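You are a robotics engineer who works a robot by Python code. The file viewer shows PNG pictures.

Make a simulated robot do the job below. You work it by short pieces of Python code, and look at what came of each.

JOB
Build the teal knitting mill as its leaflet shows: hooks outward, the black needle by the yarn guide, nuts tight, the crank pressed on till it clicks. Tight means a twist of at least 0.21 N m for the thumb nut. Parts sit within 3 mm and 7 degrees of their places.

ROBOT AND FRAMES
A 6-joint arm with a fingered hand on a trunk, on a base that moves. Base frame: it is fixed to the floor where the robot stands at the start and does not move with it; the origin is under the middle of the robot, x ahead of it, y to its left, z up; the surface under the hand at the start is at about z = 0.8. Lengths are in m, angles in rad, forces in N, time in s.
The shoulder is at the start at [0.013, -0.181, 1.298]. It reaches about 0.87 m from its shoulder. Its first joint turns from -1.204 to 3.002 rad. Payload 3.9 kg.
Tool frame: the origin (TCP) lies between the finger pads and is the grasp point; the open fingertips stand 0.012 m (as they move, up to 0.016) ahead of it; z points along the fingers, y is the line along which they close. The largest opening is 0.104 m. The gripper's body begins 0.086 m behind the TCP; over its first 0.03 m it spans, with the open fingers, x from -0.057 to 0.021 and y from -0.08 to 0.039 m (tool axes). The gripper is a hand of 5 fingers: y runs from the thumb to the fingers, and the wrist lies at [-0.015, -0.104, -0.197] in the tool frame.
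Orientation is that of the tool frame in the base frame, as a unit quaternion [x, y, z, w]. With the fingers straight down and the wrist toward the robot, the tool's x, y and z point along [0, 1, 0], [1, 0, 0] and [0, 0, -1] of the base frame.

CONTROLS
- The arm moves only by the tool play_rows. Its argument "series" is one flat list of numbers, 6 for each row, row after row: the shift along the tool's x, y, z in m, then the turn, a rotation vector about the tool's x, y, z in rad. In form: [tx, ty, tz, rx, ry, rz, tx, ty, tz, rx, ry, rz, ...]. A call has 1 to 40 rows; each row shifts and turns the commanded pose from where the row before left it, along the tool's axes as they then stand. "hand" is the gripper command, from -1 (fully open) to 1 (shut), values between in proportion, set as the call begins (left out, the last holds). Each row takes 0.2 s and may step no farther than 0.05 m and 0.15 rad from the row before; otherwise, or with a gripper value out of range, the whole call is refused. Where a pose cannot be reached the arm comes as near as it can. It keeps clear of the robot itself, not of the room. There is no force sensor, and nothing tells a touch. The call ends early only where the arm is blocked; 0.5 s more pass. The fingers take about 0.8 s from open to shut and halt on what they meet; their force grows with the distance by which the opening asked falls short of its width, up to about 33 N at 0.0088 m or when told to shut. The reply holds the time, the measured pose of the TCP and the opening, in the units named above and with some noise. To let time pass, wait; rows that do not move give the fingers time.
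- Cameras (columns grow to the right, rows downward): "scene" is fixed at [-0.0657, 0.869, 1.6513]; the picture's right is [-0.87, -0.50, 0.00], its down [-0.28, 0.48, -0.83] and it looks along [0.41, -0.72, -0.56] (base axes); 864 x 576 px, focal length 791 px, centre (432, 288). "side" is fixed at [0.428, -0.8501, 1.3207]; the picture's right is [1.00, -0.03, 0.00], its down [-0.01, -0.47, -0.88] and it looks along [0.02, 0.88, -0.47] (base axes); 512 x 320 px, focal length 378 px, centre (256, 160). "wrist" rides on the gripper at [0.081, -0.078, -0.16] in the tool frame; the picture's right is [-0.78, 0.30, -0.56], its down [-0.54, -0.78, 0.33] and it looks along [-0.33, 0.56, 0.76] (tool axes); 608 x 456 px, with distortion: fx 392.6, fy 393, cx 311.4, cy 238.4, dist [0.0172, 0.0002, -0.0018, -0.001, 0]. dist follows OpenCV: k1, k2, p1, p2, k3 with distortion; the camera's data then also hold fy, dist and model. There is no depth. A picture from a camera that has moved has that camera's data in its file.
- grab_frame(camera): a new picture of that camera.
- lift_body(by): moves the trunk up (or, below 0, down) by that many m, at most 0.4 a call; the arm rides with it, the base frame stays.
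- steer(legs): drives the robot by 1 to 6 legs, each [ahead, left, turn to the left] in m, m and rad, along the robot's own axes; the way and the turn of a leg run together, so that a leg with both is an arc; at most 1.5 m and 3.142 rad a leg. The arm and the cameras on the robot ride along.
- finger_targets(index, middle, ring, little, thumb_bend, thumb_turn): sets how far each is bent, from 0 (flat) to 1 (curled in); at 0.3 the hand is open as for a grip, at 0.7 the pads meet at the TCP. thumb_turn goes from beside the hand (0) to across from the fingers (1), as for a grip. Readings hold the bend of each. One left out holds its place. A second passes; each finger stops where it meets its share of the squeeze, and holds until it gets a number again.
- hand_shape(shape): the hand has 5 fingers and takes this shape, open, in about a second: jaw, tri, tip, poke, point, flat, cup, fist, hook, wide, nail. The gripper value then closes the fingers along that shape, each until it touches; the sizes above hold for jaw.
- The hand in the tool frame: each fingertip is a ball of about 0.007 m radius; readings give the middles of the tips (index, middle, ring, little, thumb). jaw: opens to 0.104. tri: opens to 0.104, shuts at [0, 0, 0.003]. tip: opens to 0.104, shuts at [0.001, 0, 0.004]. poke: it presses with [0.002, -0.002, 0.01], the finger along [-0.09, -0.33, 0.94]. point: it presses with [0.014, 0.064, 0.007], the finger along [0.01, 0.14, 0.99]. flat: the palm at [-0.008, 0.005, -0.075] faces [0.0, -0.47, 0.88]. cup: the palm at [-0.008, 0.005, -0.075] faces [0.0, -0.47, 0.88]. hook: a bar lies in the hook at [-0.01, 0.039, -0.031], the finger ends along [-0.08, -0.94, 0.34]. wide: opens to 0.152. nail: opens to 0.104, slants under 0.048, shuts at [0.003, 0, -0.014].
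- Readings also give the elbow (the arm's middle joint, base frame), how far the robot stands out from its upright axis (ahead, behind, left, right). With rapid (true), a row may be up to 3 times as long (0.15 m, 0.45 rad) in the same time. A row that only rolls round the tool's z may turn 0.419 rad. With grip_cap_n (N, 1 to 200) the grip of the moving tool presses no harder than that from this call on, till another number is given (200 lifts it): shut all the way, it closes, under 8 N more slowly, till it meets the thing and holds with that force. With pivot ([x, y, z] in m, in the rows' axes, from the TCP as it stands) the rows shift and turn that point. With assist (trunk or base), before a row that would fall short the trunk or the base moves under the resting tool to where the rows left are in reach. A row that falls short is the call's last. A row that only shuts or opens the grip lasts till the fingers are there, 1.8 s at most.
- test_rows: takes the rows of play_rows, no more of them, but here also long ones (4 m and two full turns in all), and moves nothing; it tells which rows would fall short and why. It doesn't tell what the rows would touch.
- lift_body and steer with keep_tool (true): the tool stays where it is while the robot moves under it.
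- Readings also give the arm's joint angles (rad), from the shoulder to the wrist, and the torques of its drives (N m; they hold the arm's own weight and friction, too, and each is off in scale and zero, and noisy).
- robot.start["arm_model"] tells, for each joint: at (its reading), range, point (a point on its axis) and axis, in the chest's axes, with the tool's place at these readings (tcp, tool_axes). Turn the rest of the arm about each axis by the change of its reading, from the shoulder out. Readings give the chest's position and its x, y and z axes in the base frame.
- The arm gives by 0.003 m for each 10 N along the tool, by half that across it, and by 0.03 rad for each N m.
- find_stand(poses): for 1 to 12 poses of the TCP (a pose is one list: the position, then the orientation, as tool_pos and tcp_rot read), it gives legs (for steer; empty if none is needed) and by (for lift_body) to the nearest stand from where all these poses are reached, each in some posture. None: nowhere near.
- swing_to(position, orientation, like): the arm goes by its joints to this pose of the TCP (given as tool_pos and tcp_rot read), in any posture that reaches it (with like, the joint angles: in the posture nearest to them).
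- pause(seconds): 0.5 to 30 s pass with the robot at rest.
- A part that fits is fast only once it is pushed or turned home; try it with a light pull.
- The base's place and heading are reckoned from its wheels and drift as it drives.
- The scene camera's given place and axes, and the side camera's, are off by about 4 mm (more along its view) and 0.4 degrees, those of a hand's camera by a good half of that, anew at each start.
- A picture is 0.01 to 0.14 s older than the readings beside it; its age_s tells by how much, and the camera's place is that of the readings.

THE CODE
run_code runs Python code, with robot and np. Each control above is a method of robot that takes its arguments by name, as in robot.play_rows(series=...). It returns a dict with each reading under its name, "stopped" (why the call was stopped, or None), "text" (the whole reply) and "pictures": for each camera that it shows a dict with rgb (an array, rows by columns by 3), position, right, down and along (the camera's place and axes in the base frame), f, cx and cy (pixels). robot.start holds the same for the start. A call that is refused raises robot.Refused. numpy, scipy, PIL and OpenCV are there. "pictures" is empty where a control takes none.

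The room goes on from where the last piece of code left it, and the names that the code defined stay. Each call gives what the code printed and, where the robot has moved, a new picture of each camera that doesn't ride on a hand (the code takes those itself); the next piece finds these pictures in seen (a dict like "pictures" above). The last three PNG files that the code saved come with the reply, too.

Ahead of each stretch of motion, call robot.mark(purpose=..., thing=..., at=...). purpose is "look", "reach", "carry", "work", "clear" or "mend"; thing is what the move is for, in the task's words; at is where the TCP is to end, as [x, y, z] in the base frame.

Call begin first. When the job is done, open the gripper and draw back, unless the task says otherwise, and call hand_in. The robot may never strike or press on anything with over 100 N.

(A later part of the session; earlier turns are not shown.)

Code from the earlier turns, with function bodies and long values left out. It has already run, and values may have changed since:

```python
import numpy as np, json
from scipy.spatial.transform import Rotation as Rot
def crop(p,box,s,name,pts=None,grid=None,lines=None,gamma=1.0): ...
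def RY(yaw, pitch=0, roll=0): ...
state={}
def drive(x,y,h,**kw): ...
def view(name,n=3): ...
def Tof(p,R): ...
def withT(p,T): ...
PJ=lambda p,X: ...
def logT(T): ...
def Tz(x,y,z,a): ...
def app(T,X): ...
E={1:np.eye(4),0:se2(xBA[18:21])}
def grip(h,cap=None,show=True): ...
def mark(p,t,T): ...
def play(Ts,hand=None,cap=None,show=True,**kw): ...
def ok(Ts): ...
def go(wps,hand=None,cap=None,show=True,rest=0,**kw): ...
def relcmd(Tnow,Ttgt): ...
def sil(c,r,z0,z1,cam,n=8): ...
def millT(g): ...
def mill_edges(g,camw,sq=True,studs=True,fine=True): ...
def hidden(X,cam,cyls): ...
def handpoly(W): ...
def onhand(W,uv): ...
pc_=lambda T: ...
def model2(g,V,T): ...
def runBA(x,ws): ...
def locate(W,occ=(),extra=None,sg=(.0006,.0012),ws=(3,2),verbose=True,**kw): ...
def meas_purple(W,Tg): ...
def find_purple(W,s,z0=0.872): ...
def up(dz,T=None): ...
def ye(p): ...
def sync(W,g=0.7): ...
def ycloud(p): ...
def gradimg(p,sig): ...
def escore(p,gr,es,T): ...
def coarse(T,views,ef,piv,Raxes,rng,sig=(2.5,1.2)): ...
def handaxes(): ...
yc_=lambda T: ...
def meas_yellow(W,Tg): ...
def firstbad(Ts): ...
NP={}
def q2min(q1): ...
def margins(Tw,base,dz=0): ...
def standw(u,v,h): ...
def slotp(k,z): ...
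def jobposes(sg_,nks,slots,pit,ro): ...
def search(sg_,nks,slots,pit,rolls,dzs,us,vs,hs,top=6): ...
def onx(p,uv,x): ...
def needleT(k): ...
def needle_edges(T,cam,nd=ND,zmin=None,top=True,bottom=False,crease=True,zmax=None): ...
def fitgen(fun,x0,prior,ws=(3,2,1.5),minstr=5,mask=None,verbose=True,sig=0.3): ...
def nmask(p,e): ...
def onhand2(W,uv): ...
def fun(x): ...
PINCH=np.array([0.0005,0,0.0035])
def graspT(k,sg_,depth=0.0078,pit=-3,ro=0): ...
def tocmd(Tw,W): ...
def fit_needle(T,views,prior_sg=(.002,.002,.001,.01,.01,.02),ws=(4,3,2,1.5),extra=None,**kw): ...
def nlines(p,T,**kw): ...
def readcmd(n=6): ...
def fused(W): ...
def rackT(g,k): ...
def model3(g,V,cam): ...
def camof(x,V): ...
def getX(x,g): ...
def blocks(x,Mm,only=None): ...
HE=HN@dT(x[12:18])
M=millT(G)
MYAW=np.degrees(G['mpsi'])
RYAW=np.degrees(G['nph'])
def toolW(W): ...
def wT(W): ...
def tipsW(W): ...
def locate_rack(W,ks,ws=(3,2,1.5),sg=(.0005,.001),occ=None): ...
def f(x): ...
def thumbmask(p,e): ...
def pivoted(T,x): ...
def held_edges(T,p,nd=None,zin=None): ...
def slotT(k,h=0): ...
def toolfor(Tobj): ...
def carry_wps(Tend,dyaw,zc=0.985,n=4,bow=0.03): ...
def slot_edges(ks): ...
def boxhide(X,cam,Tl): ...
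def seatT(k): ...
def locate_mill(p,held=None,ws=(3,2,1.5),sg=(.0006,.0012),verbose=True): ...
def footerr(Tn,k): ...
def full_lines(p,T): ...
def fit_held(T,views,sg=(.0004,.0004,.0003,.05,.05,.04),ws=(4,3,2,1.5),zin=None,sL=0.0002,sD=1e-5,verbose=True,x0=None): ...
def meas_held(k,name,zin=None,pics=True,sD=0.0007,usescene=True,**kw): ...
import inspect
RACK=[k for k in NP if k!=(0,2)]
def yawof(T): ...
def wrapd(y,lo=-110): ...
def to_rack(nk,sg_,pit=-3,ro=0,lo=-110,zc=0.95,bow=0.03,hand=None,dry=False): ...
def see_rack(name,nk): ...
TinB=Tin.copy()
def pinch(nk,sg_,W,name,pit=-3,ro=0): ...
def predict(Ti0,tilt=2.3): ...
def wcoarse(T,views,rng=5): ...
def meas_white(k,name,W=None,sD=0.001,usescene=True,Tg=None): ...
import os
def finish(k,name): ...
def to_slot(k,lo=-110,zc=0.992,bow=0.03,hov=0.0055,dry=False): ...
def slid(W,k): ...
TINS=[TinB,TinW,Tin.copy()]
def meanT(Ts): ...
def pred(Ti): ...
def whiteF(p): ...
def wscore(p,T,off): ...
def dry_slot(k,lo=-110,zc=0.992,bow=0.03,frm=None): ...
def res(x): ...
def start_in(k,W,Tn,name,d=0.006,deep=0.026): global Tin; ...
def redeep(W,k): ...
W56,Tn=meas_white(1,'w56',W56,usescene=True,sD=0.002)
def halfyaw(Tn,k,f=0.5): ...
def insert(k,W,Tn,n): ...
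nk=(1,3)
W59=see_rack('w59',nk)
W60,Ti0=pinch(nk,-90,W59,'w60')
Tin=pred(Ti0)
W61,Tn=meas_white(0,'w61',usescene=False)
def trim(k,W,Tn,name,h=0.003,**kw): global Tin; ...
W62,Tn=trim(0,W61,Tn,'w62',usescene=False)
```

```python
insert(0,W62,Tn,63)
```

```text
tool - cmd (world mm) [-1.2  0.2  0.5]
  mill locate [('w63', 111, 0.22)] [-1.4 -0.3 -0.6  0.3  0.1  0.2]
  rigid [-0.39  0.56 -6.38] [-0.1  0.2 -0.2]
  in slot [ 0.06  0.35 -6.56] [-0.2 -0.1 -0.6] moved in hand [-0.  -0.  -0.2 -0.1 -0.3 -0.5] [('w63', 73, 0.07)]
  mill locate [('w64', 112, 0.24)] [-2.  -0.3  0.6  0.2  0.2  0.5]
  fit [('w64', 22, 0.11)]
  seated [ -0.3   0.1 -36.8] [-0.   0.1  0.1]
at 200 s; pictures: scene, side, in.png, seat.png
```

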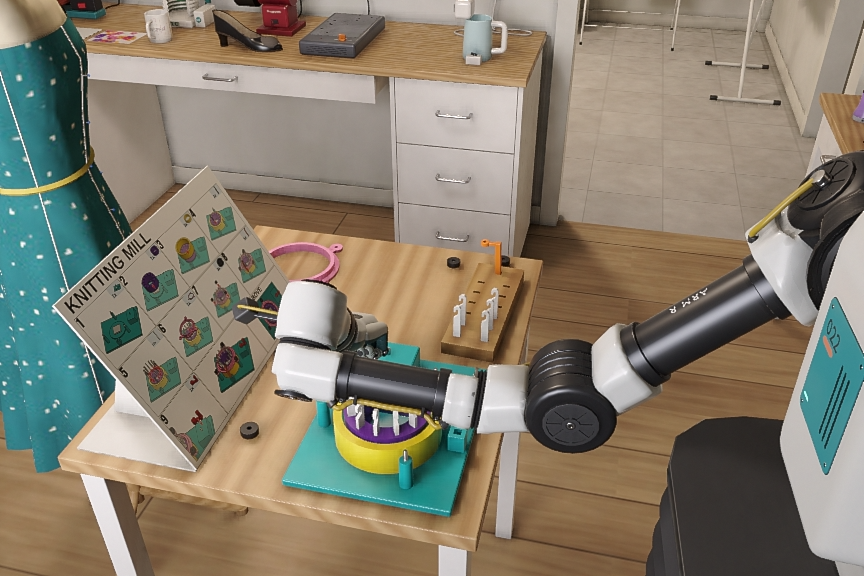

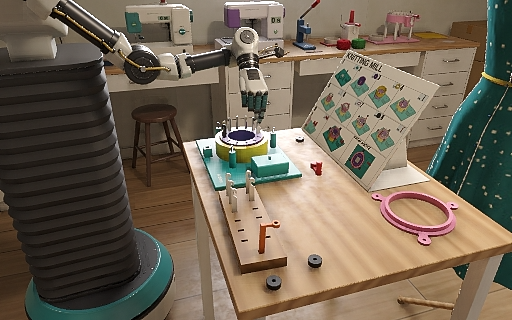

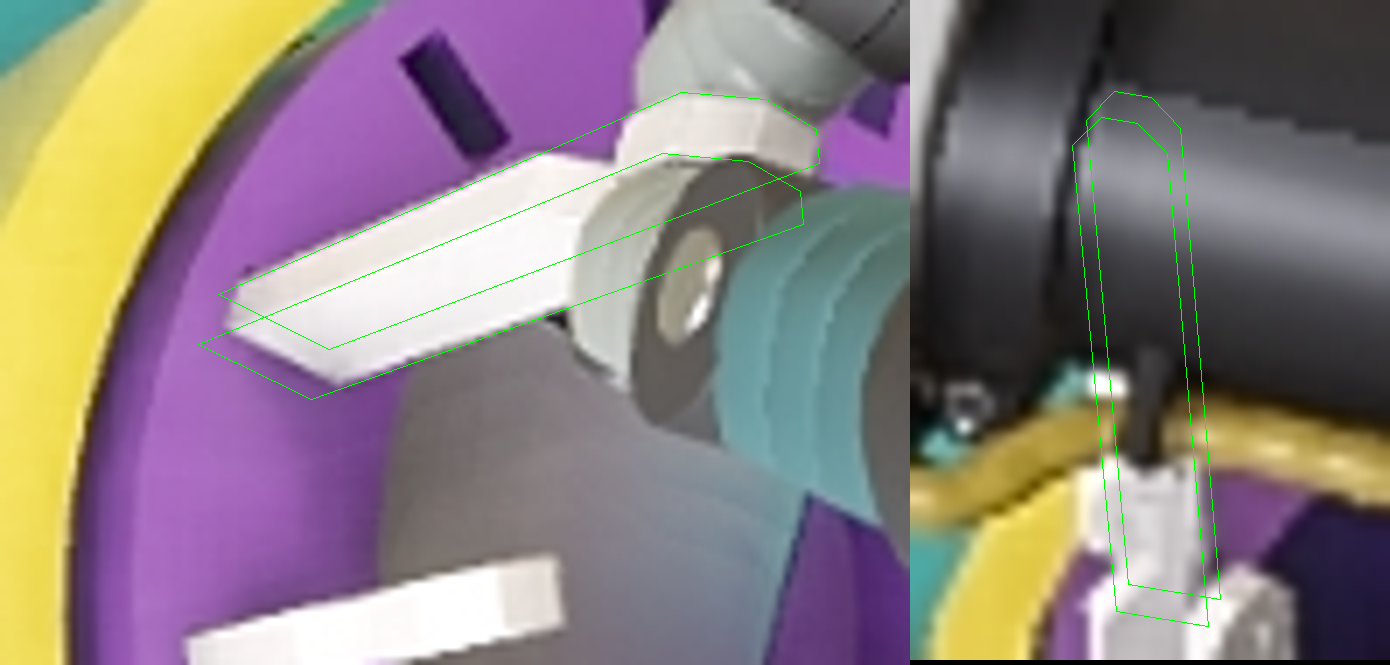

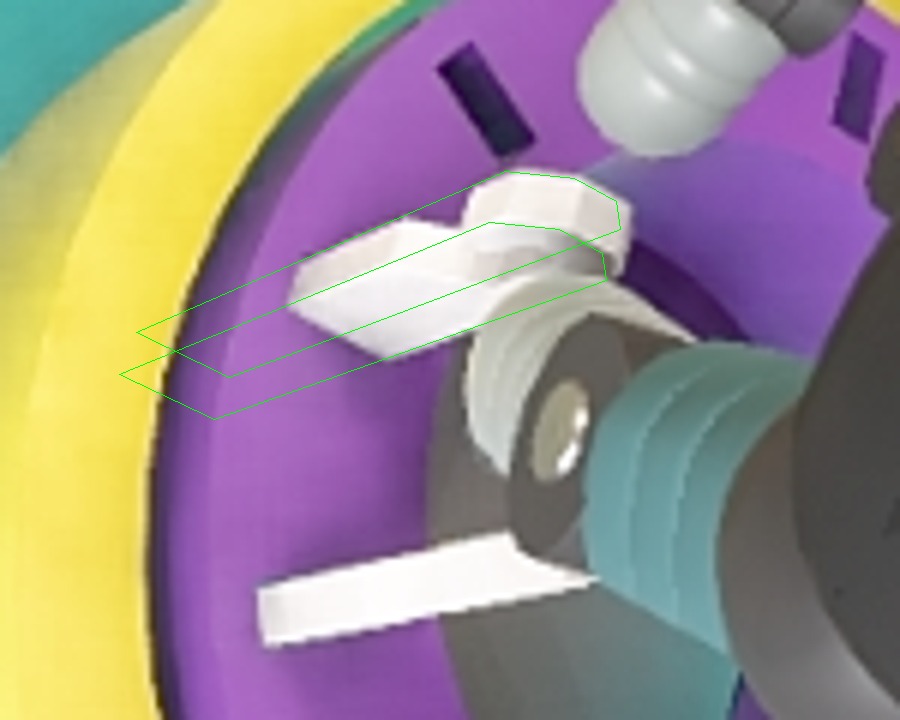

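```python
import time
def grid_margins(P_,C):
    n=len(P_);m,_=margins(np.tile(P_,(len(C),1,1)),np.repeat([standw(*c[1:]) for c in C],n,0),np.repeat(C[:,0],n));return m.reshape(len(C),n)
C=np.array([(dz,u,v,h) for dz in(0.05,0,-0.1) for u in(-0.46,-0.52,-0.58) for v in(0.05,0.12,0.19,0.26,0.33) for h in(-25,-10,5,20)])
t0=time.time();RES={}
for ro in(0,-12,12):
    P_,ky=jobposes(90,[(0,0),(0,1),(1,0),(1,1),(1,2)],[7,8,9,10,11],-3,ro)
    m=grid_margins(P_,C).reshape(len(C),-1,2).min(2);RES[ro]=m
    o=np.argsort(-m.min(1))[:4]
    print('roll',ro,ky[::2])
    for i in o:print(C[i],m[i].round(2))
print(time.time()-t0)
```

```text
roll 0 [7, 8, 9, 10, 11, (0, 0), (0, 1), (1, 0), (1, 1), (1, 2)]
[-0.1  -0.58  0.12  5.  ] [-0.15 -0.04  0.17  0.23  0.18 -0.04 -0.07  0.06  0.03 -0.01]
[ 0.05 -0.58  0.05  5.  ] [-0.29 -0.23 -0.06  0.14  0.28  0.2   0.19  0.24  0.24  0.23]
[ 0.   -0.58  0.05  5.  ] [-0.3  -0.24 -0.06  0.14  0.28  0.12  0.12  0.19  0.2   0.19]
[-0.1  -0.58  0.05  5.  ] [-0.3  -0.23 -0.05  0.16  0.19 -0.01 -0.02  0.09  0.09  0.08]
roll -12 [7, 8, 9, 10, 11, (0, 0), (0, 1), (1, 0), (1, 1), (1, 2)]
[ 0.05 -0.58  0.12  5.  ] [-0.1  -0.09  0.03  0.19  0.33  0.36  0.24  0.49  0.47  0.38]
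[ 0.   -0.58  0.12  5.  ] [-0.11 -0.09  0.03  0.2   0.34  0.33  0.3   0.48  0.46  0.41]
[ 0.05 -0.58  0.05  5.  ] [-0.22 -0.23 -0.15  0.02  0.18  0.4   0.4   0.49  0.51  0.51]
[ 0.   -0.58  0.05  5.  ] [-0.23 -0.24 -0.14  0.02  0.18  0.34  0.34  0.46  0.49  0.49]
roll 12 [7, 8, 9, 10, 11, (0, 0), (0, 1), (1, 0), (1, 1), (1, 2)]
[-0.1  -0.58  0.12 20.  ] [ 0.01  0.06  0.38  0.52  0.23  0.03 -0.05  0.08  0.31  0.2 ]
[-0.1  -0.46  0.19  5.  ] [-0.27 -0.03  0.14  0.4   0.12 -0.07 -0.15  0.23  0.13 -0.  ]
[-0.1  -0.58  0.05 20.  ] [-0.09  0.11  0.19  0.33  0.2  -0.39  0.1  -0.36 -0.31  0.42]
[ 0.   -0.58  0.05  5.  ] [-0.37 -0.22  0.04  0.26  0.3  -0.02 -0.4  -0.02 -0.03 -0.04]
2.929018497467041
at 200 s; pictures: none, as the robot has not moved
```

```python
from itertools import permutations
C=np.array([(dz,u,v,h) for dz in(0.05,0,-0.07,-0.14) for u in(-0.46,-0.52,-0.58,-0.64) for v in(0.0,0.06,0.12,0.18,0.24,0.295) for h in(-25,-10,5,20,35)])
NK=[(0,0),(0,1),(1,0),(1,1),(1,2)];opts=[(sg_,ro) for sg_ in(90,-90) for ro in(-25,-15,-7,0,7,15,25)]
t0=time.time();MM=[]
for sg_,ro in opts:
    P_,ky=jobposes(sg_,NK,[7,8,9,10,11],-3,ro)
    MM.append(grid_margins(P_,C).reshape(len(C),-1,2).min(2))
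MM=np.array(MM);print(time.time()-t0,MM.shape)
pair=np.minimum(MM[:,:,:5,None],MM[:,:,None,5:])   # opt,stand,slot,needle
best=pair.max(0);arg=pair.argmax(0);PERM=np.array(list(permutations(range(5))))
sc=best[:,np.arange(5)[None,:],PERM].min(2);pi=sc.argmax(1);scs=sc.max(1)
for i in np.argsort(-scs)[:10]:
    p=PERM[pi[i]];print(C[i],round(scs[i],2),[(7+k,NK[p[k]],opts[arg[i,k,p[k]]],round(float(best[i,k,p[k]]),2)) for k in range(5)])
i=int(np.argmin(np.abs(C-[0,-0.52,0.295,5]).sum(1)));print('here',C[i]);
for k in range(5):print(7+k,[(opts[arg[i,k,n]],round(float(best[i,k,n]),2)) for n in range(5)])
```

```text
31.469030141830444 (14, 480, 10)
[-0.07 -0.64  0.18  5.  ] 0.13 [(7, (0, 0), (90, -25), 0.13), (8, (1, 0), (90, -15), 0.14), (9, (0, 1), (90, -25), 0.18), (10, (1, 1), (90, -25), 0.31), (11, (1, 2), (90, -25), 0.34)]
[-0.07 -0.64  0.06 20.  ] 0.09 [(7, (1, 0), (90, 7), 0.09), (8, (0, 0), (90, 0), 0.2), (9, (0, 1), (90, -7), 0.32), (10, (1, 1), (90, 0), 0.4), (11, (1, 2), (90, -7), 0.39)]
[-0.07 -0.64  0.18 20.  ] 0.09 [(7, (1, 2), (-90, -25), 0.09), (8, (0, 0), (90, -15), 0.17), (9, (0, 1), (90, -15), 0.21), (10, (1, 0), (90, -7), 0.46), (11, (1, 1), (90, -7), 0.35)]
[-0.07 -0.58  0.24  5.  ] 0.09 [(7, (1, 0), (90, -7), 0.09), (8, (0, 0), (90, -25), 0.17), (9, (0, 1), (90, -25), 0.23), (10, (1, 1), (90, -15), 0.21), (11, (1, 2), (-90, 25), 0.11)]
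[-0.07 -0.64  0.12 20.  ] 0.09 [(7, (1, 1), (90, 7), 0.09), (8, (0, 0), (90, -15), 0.19), (9, (0, 1), (90, -15), 0.33), (10, (1, 0), (90, -7), 0.45), (11, (1, 2), (90, -7), 0.41)]
[-0.07  -0.46   0.295  5.   ] 0.09 [(7, (0, 1), (-90, -25), 0.09), (8, (1, 0), (90, 0), 0.11), (9, (0, 0), (90, -15), 0.23), (10, (1, 1), (90, -7), 0.31), (11, (1, 2), (90, -15), 0.31)]
[-0.07 -0.46  0.24  5.  ] 0.08 [(7, (0, 0), (-90, -15), 0.12), (8, (1, 0), (90, 7), 0.08), (9, (0, 1), (90, -7), 0.21), (10, (1, 1), (90, 0), 0.37), (11, (1, 2), (90, 0), 0.22)]
[-0.14 -0.64  0.24 20.  ] 0.08 [(7, (1, 2), (-90, -25), 0.12), (8, (0, 0), (90, -25), 0.08), (9, (0, 1), (90, -25), 0.17), (10, (1, 0), (90, -7), 0.13), (11, (1, 1), (90, -15), 0.28)]
[ 0.   -0.58  0.18  5.  ] 0.08 [(7, (1, 2), (-90, -25), 0.08), (8, (1, 0), (90, 0), 0.1), (9, (0, 0), (90, -15), 0.16), (10, (0, 1), (90, -25), 0.23), (11, (1, 1), (90, -15), 0.44)]
[ 0.   -0.64  0.   20.  ] 0.08 [(7, (0, 0), (90, -15), 0.08), (8, (1, 0), (90, 15), 0.08), (9, (0, 1), (90, 0), 0.2), (10, (1, 1), (90, 0), 0.38), (11, (1, 2), (90, -7), 0.45)]
here [ 0.    -0.52   0.295  5.   ]
7 [((-90, -25), 0.11), ((-90, -15), -0.02), ((-90, -25), 0.02), ((-90, -25), 0.09), ((-90, -25), 0.18)]
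8 [((-90, -25), -0.35), ((-90, -25), -0.35), ((-90, -25), -0.35), ((-90, -25), -0.35), ((-90, -25), -0.35)]
9 [((-90, 15), -0.36), ((-90, 15), -0.36), ((-90, 15), -0.36), ((-90, 15), -0.36), ((-90, 15), -0.36)]
10 [((-90, 25), -0.1), ((-90, 15), -0.16), ((-90, 15), -0.16), ((-90, 15), -0.16), ((-90, 15), -0.16)]
11 [((-90, 25), 0.15), ((-90, 15), 0.05), ((-90, 15), 0.05), ((-90, 15), 0.05), ((-90, 15), 0.05)]
at 200 s; pictures: none, as the robot has not moved
```

```python
C=np.array([(dz,u,v,h) for dz in(-0.02,-0.05,-0.08,-0.11) for u in(-0.60,-0.63,-0.66,-0.69) for v in(0.0,0.04,0.08,0.12,0.16) for h in(10,16,22,28)])
opts=[(90,ro) for ro in(-18,-12,-6,0,6,12)]
MM=[]
for sg_,ro in opts:
    P_,ky=jobposes(sg_,NK,[7,8,9,10,11],-3,ro)
    MM.append(grid_margins(P_,C).reshape(len(C),-1,2).min(2))
MM=np.array(MM)
pair=np.minimum(MM[:,:,:5,None],MM[:,:,None,5:]);best=pair.max(0);arg=pair.argmax(0)
sc=best[:,np.arange(5)[None,:],PERM].min(2);pi=sc.argmax(1);scs=sc.max(1)
for i in np.argsort(-scs)[:8]:
    p=PERM[pi[i]];print(C[i],round(scs[i],2),[(7+k,NK[p[k]],opts[arg[i,k,p[k]]][1],round(float(best[i,k,p[k]]),2)) for k in range(5)])
i=np.argsort(-scs)[0]
for j,o in enumerate(opts):print(o,MM[j,i].round(2))
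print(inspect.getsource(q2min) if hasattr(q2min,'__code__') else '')
```

```text
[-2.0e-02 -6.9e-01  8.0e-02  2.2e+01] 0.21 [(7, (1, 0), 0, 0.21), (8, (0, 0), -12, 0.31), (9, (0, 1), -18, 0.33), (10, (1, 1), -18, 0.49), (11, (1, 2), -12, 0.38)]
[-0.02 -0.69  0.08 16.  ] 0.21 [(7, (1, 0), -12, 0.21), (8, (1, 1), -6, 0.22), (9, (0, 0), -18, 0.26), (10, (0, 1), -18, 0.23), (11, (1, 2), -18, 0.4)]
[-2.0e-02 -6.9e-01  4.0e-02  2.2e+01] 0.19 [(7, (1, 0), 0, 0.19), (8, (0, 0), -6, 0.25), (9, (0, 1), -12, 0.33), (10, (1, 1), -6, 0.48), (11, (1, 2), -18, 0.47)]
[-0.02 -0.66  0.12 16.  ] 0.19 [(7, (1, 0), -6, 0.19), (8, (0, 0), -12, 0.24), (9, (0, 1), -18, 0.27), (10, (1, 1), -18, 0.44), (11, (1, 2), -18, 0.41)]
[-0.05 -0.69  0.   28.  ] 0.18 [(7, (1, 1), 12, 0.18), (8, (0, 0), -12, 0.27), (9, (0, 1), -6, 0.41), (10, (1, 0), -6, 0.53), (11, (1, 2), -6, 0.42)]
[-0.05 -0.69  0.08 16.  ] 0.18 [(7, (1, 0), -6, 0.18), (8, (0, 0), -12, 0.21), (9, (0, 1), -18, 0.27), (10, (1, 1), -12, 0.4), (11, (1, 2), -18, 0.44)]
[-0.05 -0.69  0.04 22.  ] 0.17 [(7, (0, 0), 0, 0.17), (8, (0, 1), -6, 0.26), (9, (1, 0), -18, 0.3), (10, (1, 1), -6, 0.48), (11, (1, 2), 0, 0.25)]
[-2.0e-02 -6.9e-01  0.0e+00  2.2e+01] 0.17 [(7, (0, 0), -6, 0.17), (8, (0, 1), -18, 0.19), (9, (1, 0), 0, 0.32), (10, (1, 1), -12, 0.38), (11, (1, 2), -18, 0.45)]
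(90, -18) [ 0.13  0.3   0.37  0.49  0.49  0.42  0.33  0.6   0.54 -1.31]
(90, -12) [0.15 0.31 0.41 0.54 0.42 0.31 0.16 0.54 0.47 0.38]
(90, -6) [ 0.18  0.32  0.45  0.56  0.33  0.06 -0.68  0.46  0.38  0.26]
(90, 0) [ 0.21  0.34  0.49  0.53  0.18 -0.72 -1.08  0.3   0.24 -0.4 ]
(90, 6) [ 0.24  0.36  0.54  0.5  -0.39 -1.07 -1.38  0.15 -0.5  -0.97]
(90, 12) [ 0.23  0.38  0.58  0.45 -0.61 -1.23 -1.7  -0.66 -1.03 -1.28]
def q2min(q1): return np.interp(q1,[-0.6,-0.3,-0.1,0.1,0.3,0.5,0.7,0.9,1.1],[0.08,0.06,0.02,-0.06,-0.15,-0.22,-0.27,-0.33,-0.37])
at 200 s; pictures: none, as the robot has not moved
```

```python
C=np.array([(0,u,v,h) for u in(-0.66,-0.68,-0.70,-0.72) for v in(0.04,0.07,0.10,0.13) for h in(16,19,22,25)])
MM=[]
for sg_,ro in opts:
    P_,ky=jobposes(sg_,NK,[7,8,9,10,11],-3,ro)
    MM.append(grid_margins(P_,C).reshape(len(C),-1,2).min(2))
MM=np.array(MM)
pair=np.minimum(MM[:,:,:5,None],MM[:,:,None,5:]);best=pair.max(0);arg=pair.argmax(0)
sc=best[:,np.arange(5)[None,:],PERM].min(2);pi=sc.argmax(1);scs=sc.max(1)
for i in np.argsort(-scs)[:6]:
    p=PERM[pi[i]];print(C[i],round(scs[i],2),[(7+k,NK[p[k]],opts[arg[i,k,p[k]]][1],round(float(best[i,k,p[k]]),2)) for k in range(5)])
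i=int(np.argmin(np.abs(C-[0,-0.68,0.07,22]).sum(1)));print(C[i])
for j,o in enumerate(opts):print(o,MM[j,i].round(2))
for nk_,k,ro in[((1,0),7,-6),((0,0),8,-12),((0,1),9,-15),((1,1),10,-10),((1,2),11,-12)]:
    a=Tof(NP[nk_]+[0,0,0.99],RY(RYAW+90,-3,ro));b=Tof(slotp(k,0.99),RY(MYAW+30*k+90,-3,ro));dy=wrapd(yawof(b))-wrapd(yawof(a))
    P_=[Tof(a[:3,3]+(b[:3,3]-a[:3,3])*f_+M[:3,0]*0.0*np.sin(np.pi*f_),RY(RYAW+90+dy*f_,-3,ro)) for f_ in np.linspace(0,1,9)]
    m,Q=margins(np.array(P_),np.tile(standw(*C[i,1:]),(9,1)));print(nk_,k,m.round(2),Q[0].round(2),Q[-1].round(2))
```

```text
[ 0.   -0.72  0.04 25.  ] 0.25 [(7, (1, 0), 0, 0.27), (8, (0, 0), -18, 0.28), (9, (0, 1), -18, 0.25), (10, (1, 1), -18, 0.46), (11, (1, 2), -18, 0.34)]
[ 0.   -0.7   0.04 25.  ] 0.24 [(7, (1, 0), 0, 0.24), (8, (0, 0), -12, 0.3), (9, (0, 1), -18, 0.35), (10, (1, 1), -12, 0.51), (11, (1, 2), -18, 0.44)]
[ 0.   -0.7   0.07 22.  ] 0.23 [(7, (1, 0), 0, 0.25), (8, (0, 0), -18, 0.29), (9, (0, 1), -18, 0.23), (10, (1, 1), -18, 0.47), (11, (1, 2), -18, 0.41)]
[ 0.   -0.7   0.07 25.  ] 0.23 [(7, (1, 0), 0, 0.23), (8, (0, 0), -18, 0.34), (9, (0, 1), -18, 0.28), (10, (1, 1), -18, 0.51), (11, (1, 2), -12, 0.34)]
[ 0.   -0.7   0.04 22.  ] 0.23 [(7, (1, 0), -6, 0.23), (8, (0, 0), -12, 0.25), (9, (0, 1), -18, 0.3), (10, (1, 1), -12, 0.46), (11, (1, 2), -18, 0.4)]
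[ 0.   -0.68  0.1  22.  ] 0.23 [(7, (1, 0), 0, 0.23), (8, (0, 0), -18, 0.31), (9, (0, 1), -18, 0.25), (10, (1, 1), -18, 0.49), (11, (1, 2), -12, 0.3)]
[ 0.   -0.68  0.07 22.  ]
(90, -18) [0.14 0.26 0.33 0.45 0.5  0.45 0.36 0.62 0.56 0.48]
(90, -12) [0.16 0.27 0.37 0.5  0.43 0.35 0.24 0.56 0.5  0.41]
(90, -6) [ 0.19  0.28  0.41  0.55  0.35  0.19 -0.44  0.49  0.41  0.31]
(90, 0) [ 0.22  0.3   0.45  0.54  0.23 -0.53 -0.88  0.37  0.29  0.09]
(90, 6) [ 0.2   0.31  0.49  0.51 -0.35 -0.98 -0.91  0.22 -0.31 -0.75]
(90, 12) [ 0.19  0.33  0.54  0.47 -0.55 -1.32 -1.56 -0.49 -0.87 -1.13]
(1, 0) 7 [0.55 0.76 0.57 0.58 0.58 0.42 0.36 0.28 0.18] [ 0.27  1.15  0.    1.4   1.75 -1.46 -1.29] [ 0.75 -0.03  0.    1.17 -0.76 -1.82  1.19]
(0, 0) 8 [0.48 0.68 0.79 0.74 0.69 0.56 0.48 0.37 0.29] [ 0.48  1.    0.    1.23  1.55 -1.52 -1.41] [ 0.66  0.03  0.    1.33 -0.62 -1.62  0.68]
(0, 1) 9 [-0.74  0.63  0.73  0.8   0.78  0.69  0.61  0.49  0.38] [-1.16  2.22  0.    0.82  3.6  -1.14 -2.3 ] [ 0.6   0.14  0.    1.46 -0.31 -1.44  0.2 ]
(1, 1) 10 [0.61 0.67 0.72 0.75 0.76 0.7  0.65 0.63 0.57] [ 0.15  1.27  0.    1.37  1.9  -1.33 -1.43] [ 0.62  0.32  0.    1.46  0.28 -1.36 -0.24]
(1, 2) 11 [ 0.56  0.61 -0.61  0.67  0.63  0.6   0.58  0.59  0.54] [ 0.1   1.33  0.    1.29  1.99 -1.31 -1.56] [ 0.76  0.38  0.    1.25  0.66 -1.38 -0.81]
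at 200 s; pictures: none, as the robot has not moved
```

```python
mark('clear','white needle',up(0.052));go([up(0.052)],v=0.03)
st=standw(-0.68,0.07,22);so=np.linalg.inv(E[2])@Tz(st[0],st[1],0,st[2]);tgt=(so[0,3],so[1,3],np.arctan2(so[1,0],so[0,0]))
b0=state['r']['robot x, y, heading'];Tpred=Tz(tgt[0],tgt[1],0,tgt[2])@np.linalg.inv(Tz(b0[0],b0[1],0,b0[2]))@state['cmd']
mark('reach','white needle',Tpred)
drive(*tgt)
state['stand']=3;E[3]=E[2].copy();state['cmd'],e_=readcmd();print(e_,state['cmd'][:3,3],Tpred[:3,3])
W65=view('w65');Wl=locate_mill(W65,None,sg=(.006,.006),ws=(10,7,4,3,2,1.5))
crop(Wl,(0,0,608,456),2,'w.png',lines=Wl['lines'])
D=W65['Tt']@np.linalg.inv(E[3]@state['cmd']);print((W65['Tt'][:3,3]-(E[3]@state['cmd'])[:3,3])*1000,np.degrees(logT(D)[3:]))
```

```text
t 201.0 stop None p [0.4565 0.1882 0.9668] ypr [-76.51  -3.38  -1.67] w 0.014 q [0.744, -0.01, 0.0, 1.094, -0.744, -1.873, 1.482]
  err(tool axes) mm [-1.1 -2.4 -0.4] deg [ 0.02 -0.03  0.02]
t 203.9 stop None p [0.367  0.1154 0.9672] ypr [-59.57  -3.36  -1.63] w 0.014 q [0.744, -0.009, 0.0, 1.093, -0.742, -1.873, 1.482]
[-0.2722, 0.0557, 0.661]
0.00022693959251723341 [0.36686119 0.11609421 0.96664389] [0.37147918 0.11624946 0.96653834]
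  mill locate [('w65', 237, 0.11)] [ 0.9  1.5  0.2 -1.1 -1.4  0.5]
[ 1.68719488 -1.48005032 -0.20019134] [-0.00409475  0.03218095 -0.03241928]
at 204 s; pictures: scene, side, w.png
```

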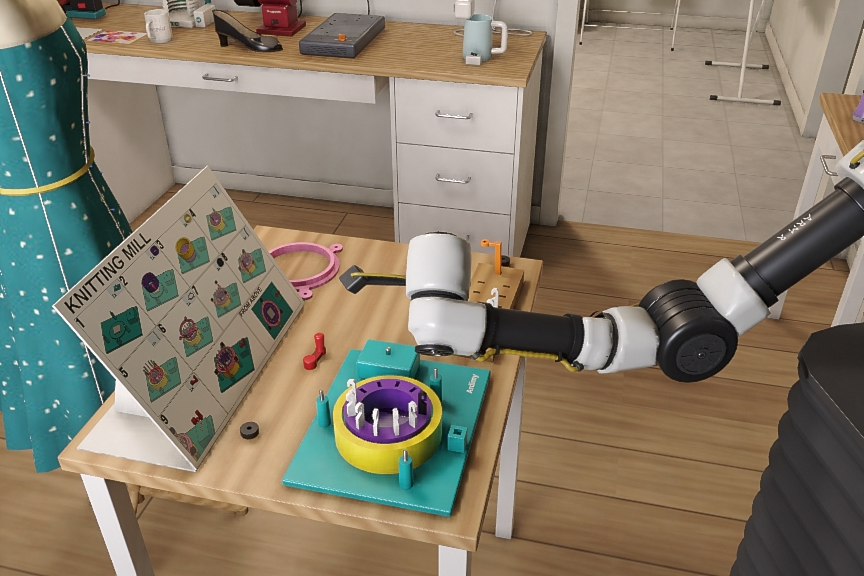

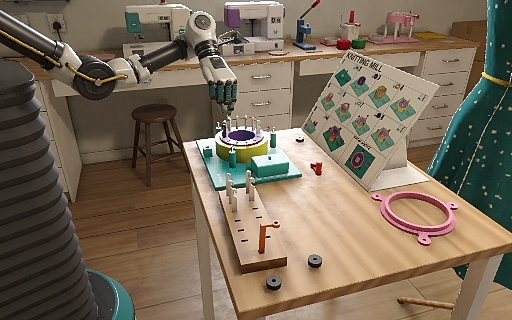

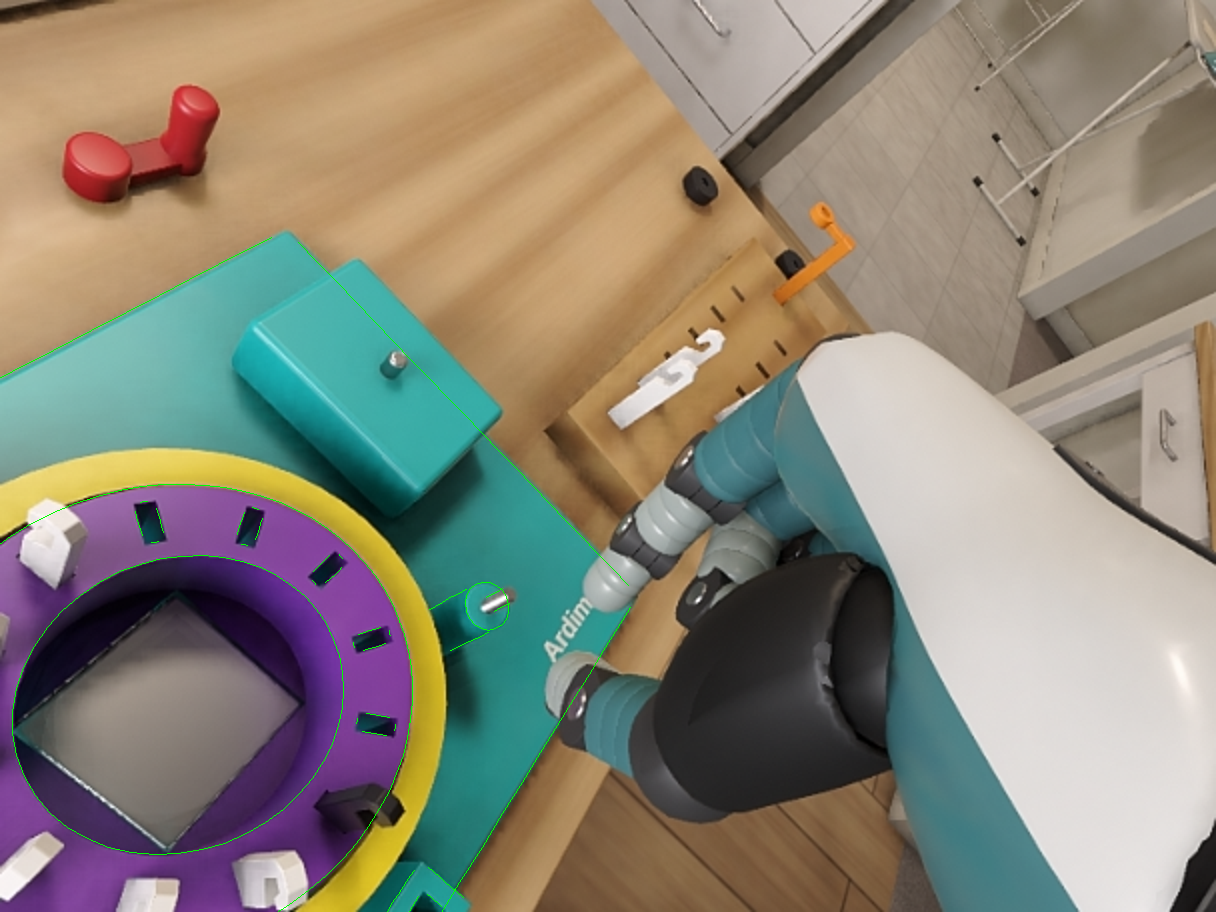

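```python
dd=W65['Tt'][:3,3]-(E[3]@state['cmd'])[:3,3];E[3]=Tz(dd[0],dd[1],0,0)@E[3];state['DEL']=np.zeros(3)
JOB=[((1,0),7,-4),((0,0),8,-14),((0,1),9,-16),((1,1),10,-10),((1,2),11,-12)]
nk,k_,ro_=JOB[0]
print(to_rack(nk,90,ro=ro_,bow=0,dry=True))
to_rack(nk,90,ro=ro_,bow=0,zc=0.955)
def see_rack(name,nk):
    W=view(name);Wl=locate_rack(W,RACK,ws=(8,5,3,2,1.5),sg=(.003,.002))
    crop(Wl,(100,130,480,456),3,'w.png',lines=sum([nlines(Wl,needleT(k),zmin=-0.06,crease=False) for k in RACK],[]))
    print('  tool in needle frame',(app(np.linalg.inv(needleT(nk)),app(W['Tt'],PINCH))*1000).round(1))
    return W
W66=see_rack('w66',nk)
```

```text
(23, np.float64(162.14), None)
t 209.0 stop None p [ 0.3782 -0.0837  0.9012] ypr [102.51  -3.06  -3.68] w 0.0139 q [0.363, 0.93, 0.0, 1.185, 1.539, -1.517, -1.438]
  err(tool axes) mm [-0.9  0.9  0.2] deg [-0.05  0.32  0.05]
  rack locate [('w66', 185, 0.32)] [ 0.7 -0.3  0.4  0.6 -0.3  2.9]
  tool in needle frame [-0.1  0.6 11.9]
at 209 s; pictures: scene, side, w.png
```

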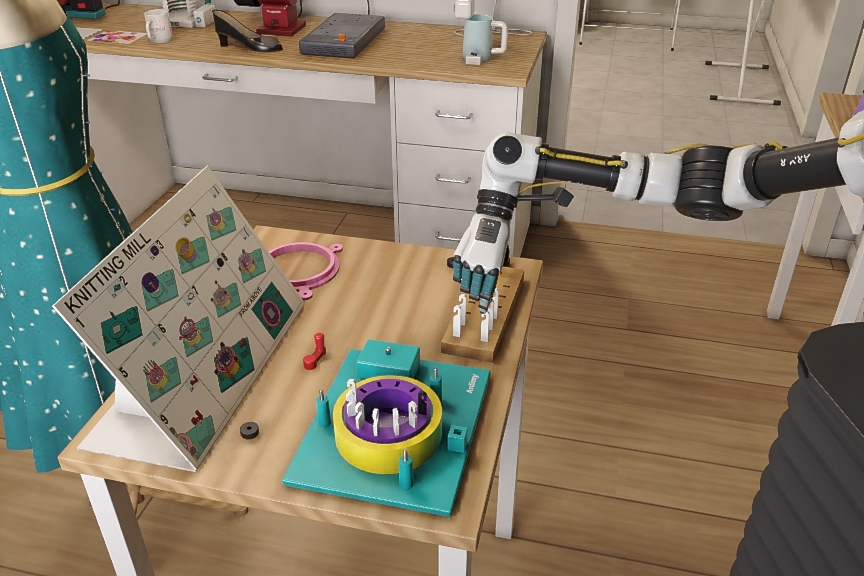

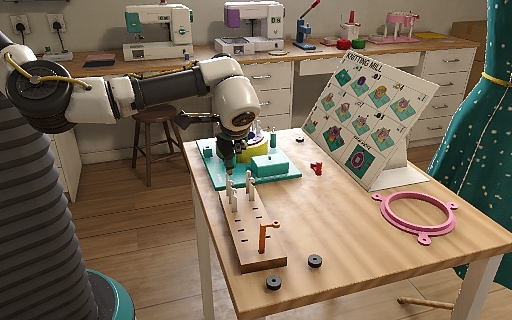

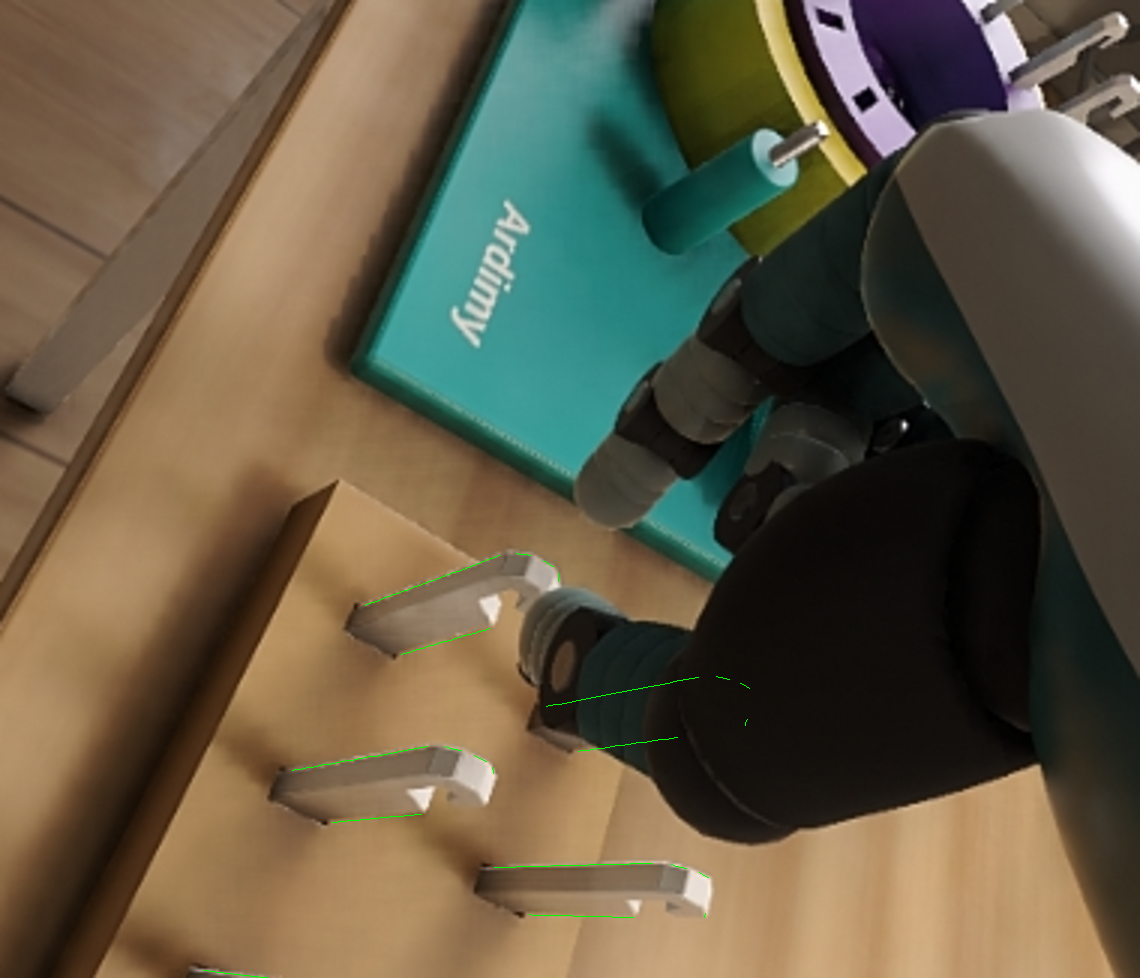

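```python
def wbox(Wl,T,w=130,h=95):
    c=PJ(Wl,app(T,[0,0,-0.036]))[0];return (c[0]-w/2,c[1]-h/2,c[0]+w/2,c[1]+h/2)
for n in['start_in','meas_white']:
    pass
def pinch(nk,sg_,W,name,pit=-3,ro=0):
    Tg=tocmd(graspT(nk,sg_,pit=pit,ro=ro),W)
    go([Tg],v=0.012,ease=1.0,show=False)
    grip(1.0,5)
    RACK.remove(nk)
    W2=view(name);W2['Tt']=W['Tt']@np.linalg.inv(W['cmd'])@state['cmd'] if 'cmd' in W else None
    if RACK and len(RACK)>1: W2.pop('Tt');Wl=locate_rack(W2,RACK,ws=(4,3,2,1.5),sg=(.001,.002))
    else: W2['Tt']=graspT(nk,sg_,pit=pit,ro=ro);Wl=withT(W2,W2['Tt']@HE)
    Ta=needleT(nk);Tb=fit_needle(Ta,[Wl],prior_sg=(.0007,.0007,.0007,.015,.015,.02),zmin=-0.06,crease=False,ws=(5,3,2,1.5))
    Ti=np.linalg.inv(W2['Tt'])@Tb
    print('  needle moved',(logT(np.linalg.inv(Ta)@Tb)*[1000,1000,1000,57.3,57.3,57.3]).round(2),' hook point in hand',(app(Ti,[0,0,-0.008])*1000).round(2))
    crop(Wl,wbox(Wl,Tb),7,'g.png',lines=full_lines(Wl,Tb),gamma=0.7)
    return W2,Ti
def pred2(Ti,tilt=1.0):
    pv=app(Ti,[0,0,-0.008]);R=Rot.from_euler('x',tilt,degrees=True).as_matrix();T=Tof(pv-R@pv,R)@Ti
    T[:3,3]+=0.5*(np.array([0.0006,0.0004,0.0035])-pv);return T
src=inspect.getsource(meas_white).replace('(195,290,325,385)','wbox(Wl,T1)');exec(src,globals())
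src=inspect.getsource(start_in).replace('(195,290,325,385)','wbox(Wl,Tr)');exec(src,globals())
W67,Ti0=pinch(nk,90,W66,'w67',ro=ro_);Tin=pred2(Ti0)
print(to_slot(k_,bow=0,dry=True));to_slot(k_,bow=0,hov=0.006)
W68,Tn=meas_white(k_,'w68',sD=0.0015)
```

```text
t 211.2 stop None p [ 0.3771 -0.0852  0.8812] ypr [102.87  -3.22  -4.17] w 0.0021 q [0.379, 0.894, 0.0, 1.122, 1.506, -1.51, -1.503]
  err(tool axes) mm [0.6 0.3 0.3] deg [-0.28  0.12 -0.03]
  bend [0.7, 0.95, 0.97, 0.98, 0.68, 1.0] tips [[0.0005, 0.0058, 0.0042], [-0.0078, -0.0041, -0.0512], [-0.0252, -0.0076, -0.0574], [-0.0358, -0.0089, -0.0641], [0.0005, -0.0099, 0.0029]]
  rack locate [('w67', 127, 0.28)] [-0.1 -0.   0.   0.5  0.3  0.8]
  fit [('w67', 31, 0.14)]
  needle moved [ 0.67 -0.49 -0.01  0.59  0.34  0.43]  hook point in hand [-0.11  0.13  3.69]
(27, np.float64(-146.87), None)
t 217.0 stop None p [0.3703 0.1363 0.9473] ypr [-43.77  -3.41  -4.57] w 0.0003 q [0.696, -0.037, 0.0, 1.114, -0.75, -1.723, 1.272]
  err(tool axes) mm [ 1.6  0.1 -0.5] deg [ 0.19 -0.03 -0.3 ]
  mill locate [('w68', 259, 0.17)] [-0.9 -0.8  0.5 -0.   0.4  0.3]
  coarse [0.74 1.3  0.6  0.77] [-0.39  0.07 -0.47 -0.24 -0.14]
  coarse foot [-0.95 -2.82  5.56] [-1.4  0.4  0.2]
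  foot (radial,tang,height) [-0.91 -2.81  5.6 ] [-1.4 -0.1  3.4] [('w68', 101, 0.08), ('scene', 57, 0.19)] x [ 4.200e-01  2.600e-01 -1.200e-01 -5.370e+00  5.410e+00  5.536e+01
  4.000e-02  1.000e-02  2.000e-01  1.500e-01] 
  vs prior [-0.36 -0.11 -0.43 -1.2  -0.    3.17]
at 217 s; pictures: scene, side, g.png, w.png
```

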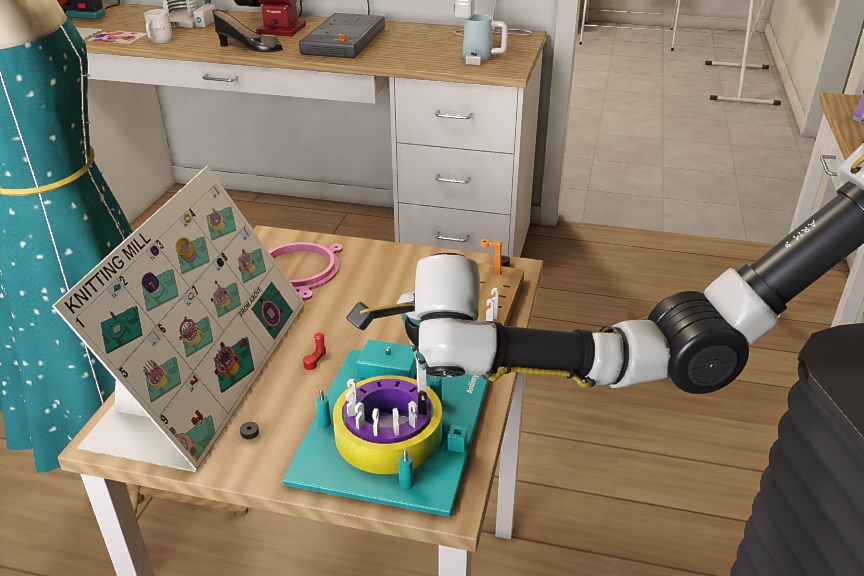

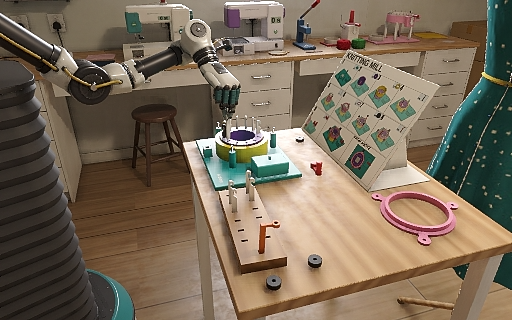

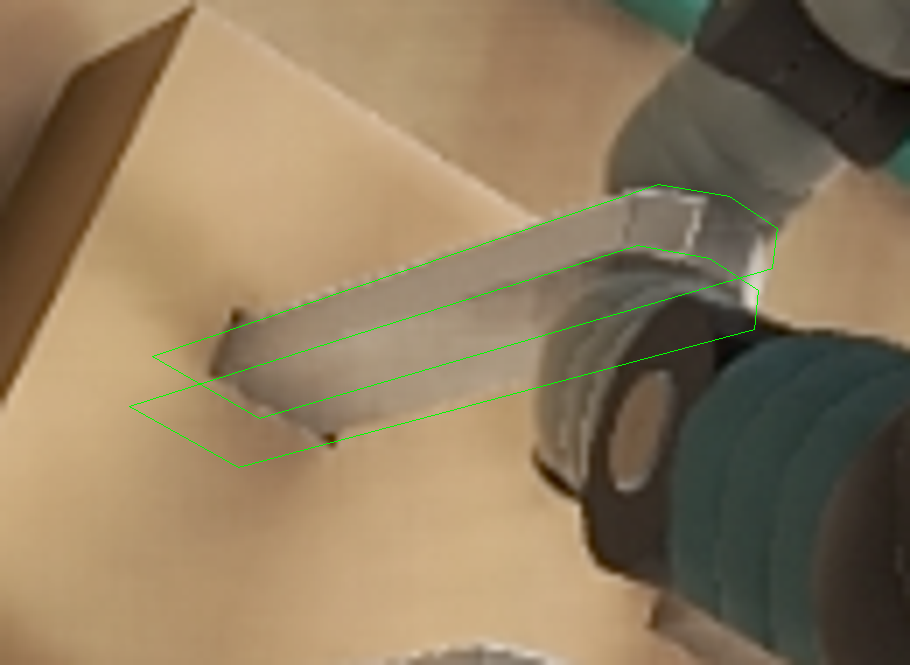

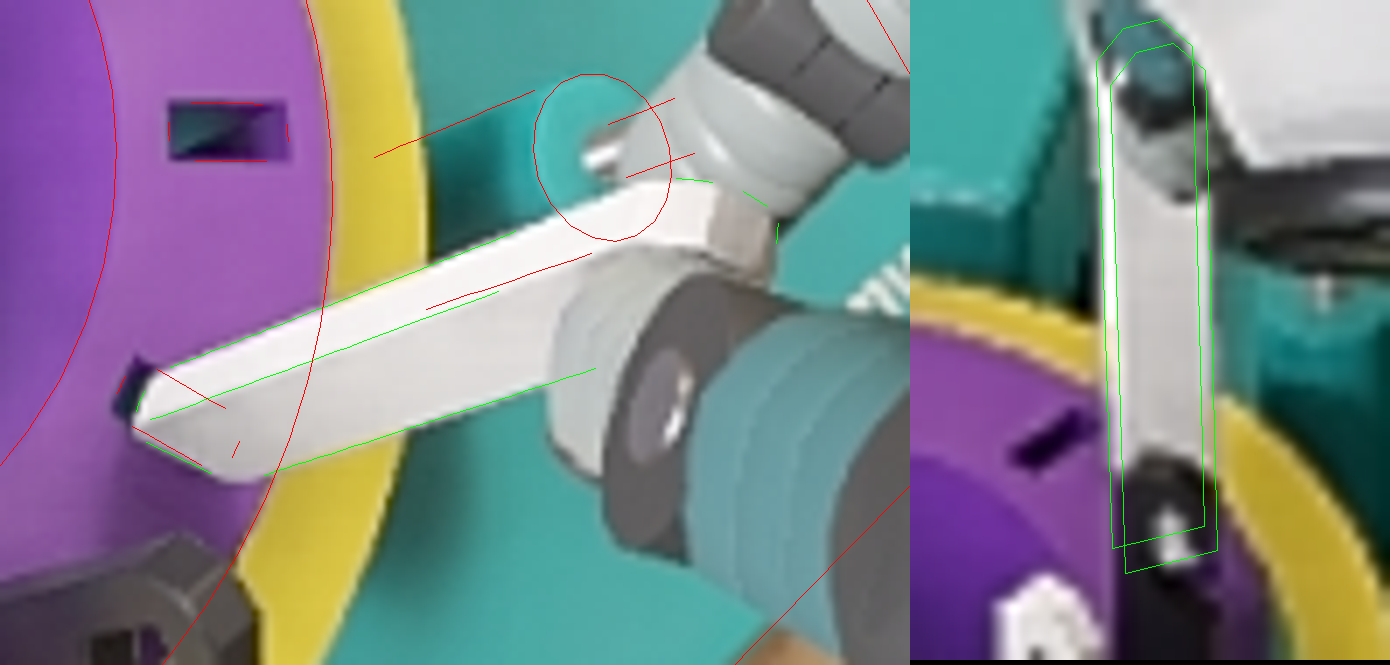

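```python
W69,Tn=trim(k_,W68,Tn,'w69',sD=0.001)
```

```text
mill locate [('w69', 253, 0.18)] [-0.6 -0.5 -0.5 -0.1  0.4  0.2]
  coarse [ 0.77 -0.1  -0.1   0.82] [ 0.02  0.27 -0.06  0.07 -0.54]
  coarse foot [-0.62  0.85  2.91] [0.5 0.5 1.5]
  foot (radial,tang,height) [-0.49  1.    2.99] [ 0.7 -0.1  0.4] [('w69', 103, 0.06), ('scene', 57, 0.1)] x [ 2.50e-01  3.20e-01 -1.20e-01 -9.79e+00  3.35e+00 -1.83e+01  1.00e-02
  3.00e-02  2.70e-01  2.50e-01] 
  vs prior [-0.8  -0.4   0.02  0.59 -0.32 -1.04]
at 218 s; pictures: scene, side, w.png
```

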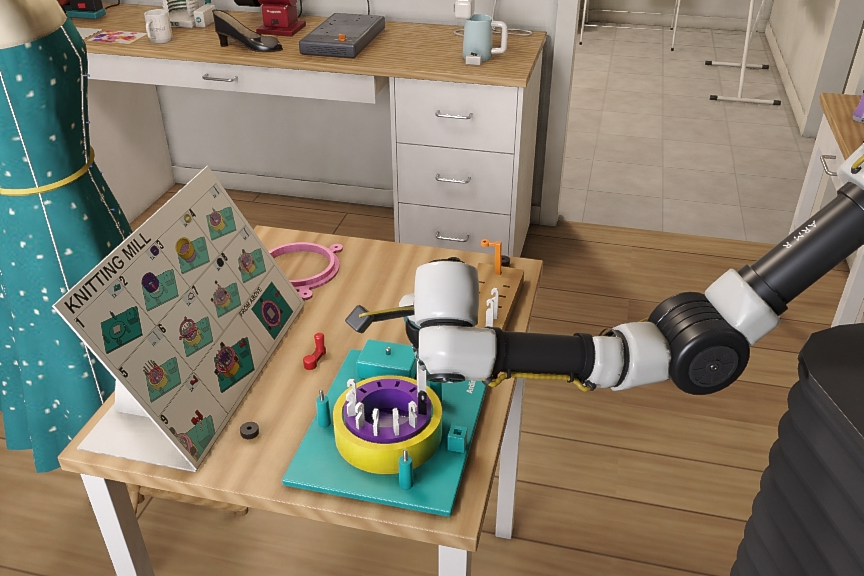

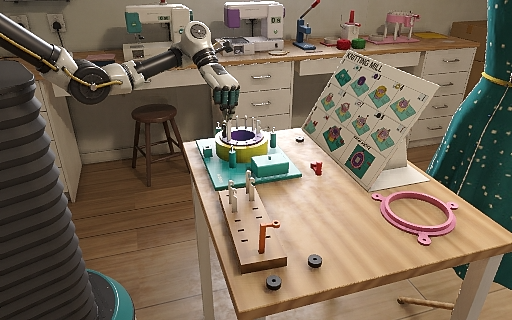

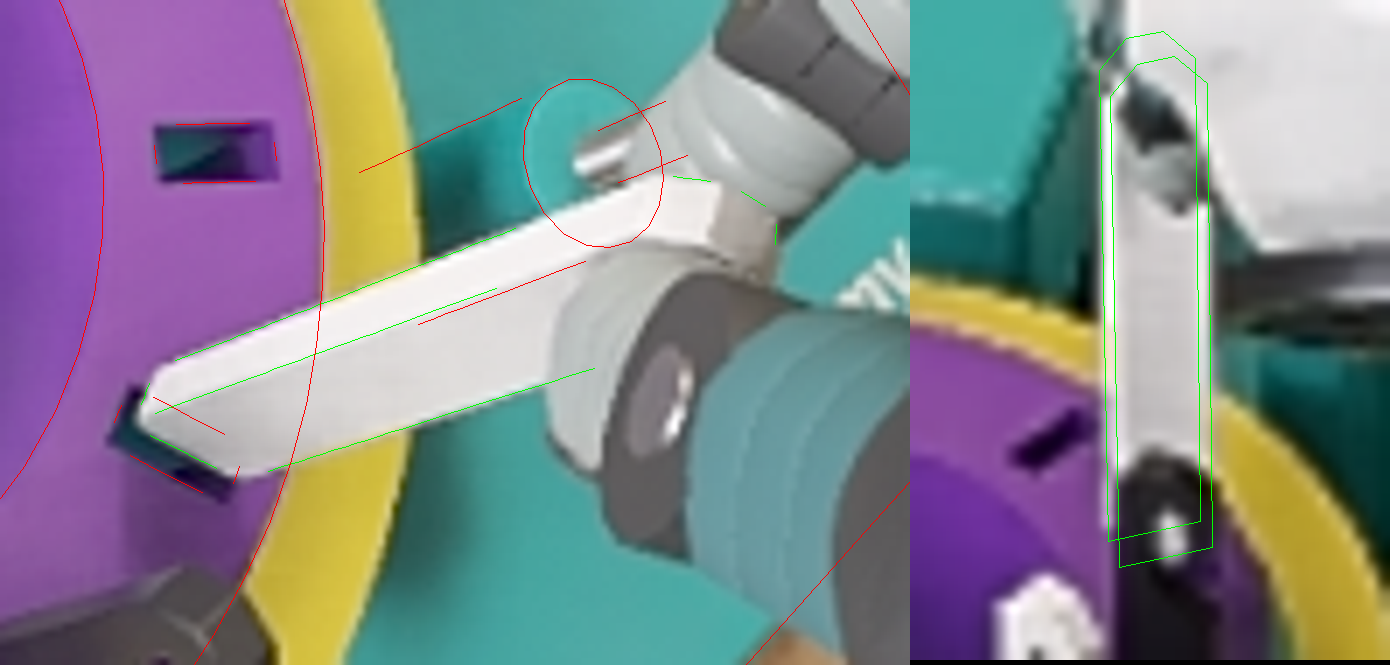

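```python
def over(Tn,k,f=0.3):
    e=footerr(Tn,k)[0]/1000;return Tof(slotT(k)[:3,:3]@np.r_[np.clip(e[:2]*f,-0.0004,0.0004),0],np.eye(3))@Tn
def insert(k,W,Tn,n,f=0.3):
    global Tin
    W2=start_in(k,W,over(halfyaw(Tn,k),k,f),'w%d'%n);os.rename('w.png','in.png');Tin=np.linalg.inv(W['Tt'])@Tn;e=slid(W2,k)
    assert e[0][2]<-4.3 and np.abs(e[0][:2]).max()<1.5,'not in'
    redeep(W2,k);TINS.append(Tin.copy())
    h=finish(k,'w%d'%(n+1));assert abs(h+38)<2.5,'not seated'
insert(k_,W69,Tn,70)
nk,k_,ro_=JOB[1]
print(to_rack(nk,90,ro=ro_,bow=0,dry=True))
to_rack(nk,90,ro=ro_,bow=0,zc=0.955);W72=see_rack('w72',nk)
```

```text
tool - cmd (world mm) [ 0.1  0.6 -0. ]
  mill locate [('w70', 243, 0.16)] [-0.3 -0.7  1.2  0.   0.2 -0.2]
  rigid [ 0.2  -0.32 -6.43] [ 0.2 -0.1  0.2]
  in slot [-0.18 -0.57 -6.55] [0.2 0.4 0.7] moved in hand [ 0.   0.  -0.1  0.   0.4  0.3] [('w70', 78, 0.08)]
  mill locate [('w71', 231, 0.15)] [-0.8 -0.3 -0.2  0.1  0.5 -0.6]
  fit [('w71', 35, 0.1)]
  seated [ -0.3   0.4 -37.8] [0.1 0.  0.6]
(23, np.float64(148.54), None)
t 227.1 stop None p [ 0.4249 -0.0734  0.9003] ypr [102.79  -3.29 -14.13] w 0.0112 q [0.456, 0.881, 0.0, 1.08, 1.464, -1.417, -1.602]
  err(tool axes) mm [-0.9  0.8  1.3] deg [-0.34 -0.12 -0.15]
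  rack locate [('w72', 218, 0.31)] [ 0.6 -0.1  0.4  1.6 -0.7  3.2]
  tool in needle frame [ 0.3  0.2 10.9]
at 227 s; pictures: scene, side, in.png, seat.png, w.png
```

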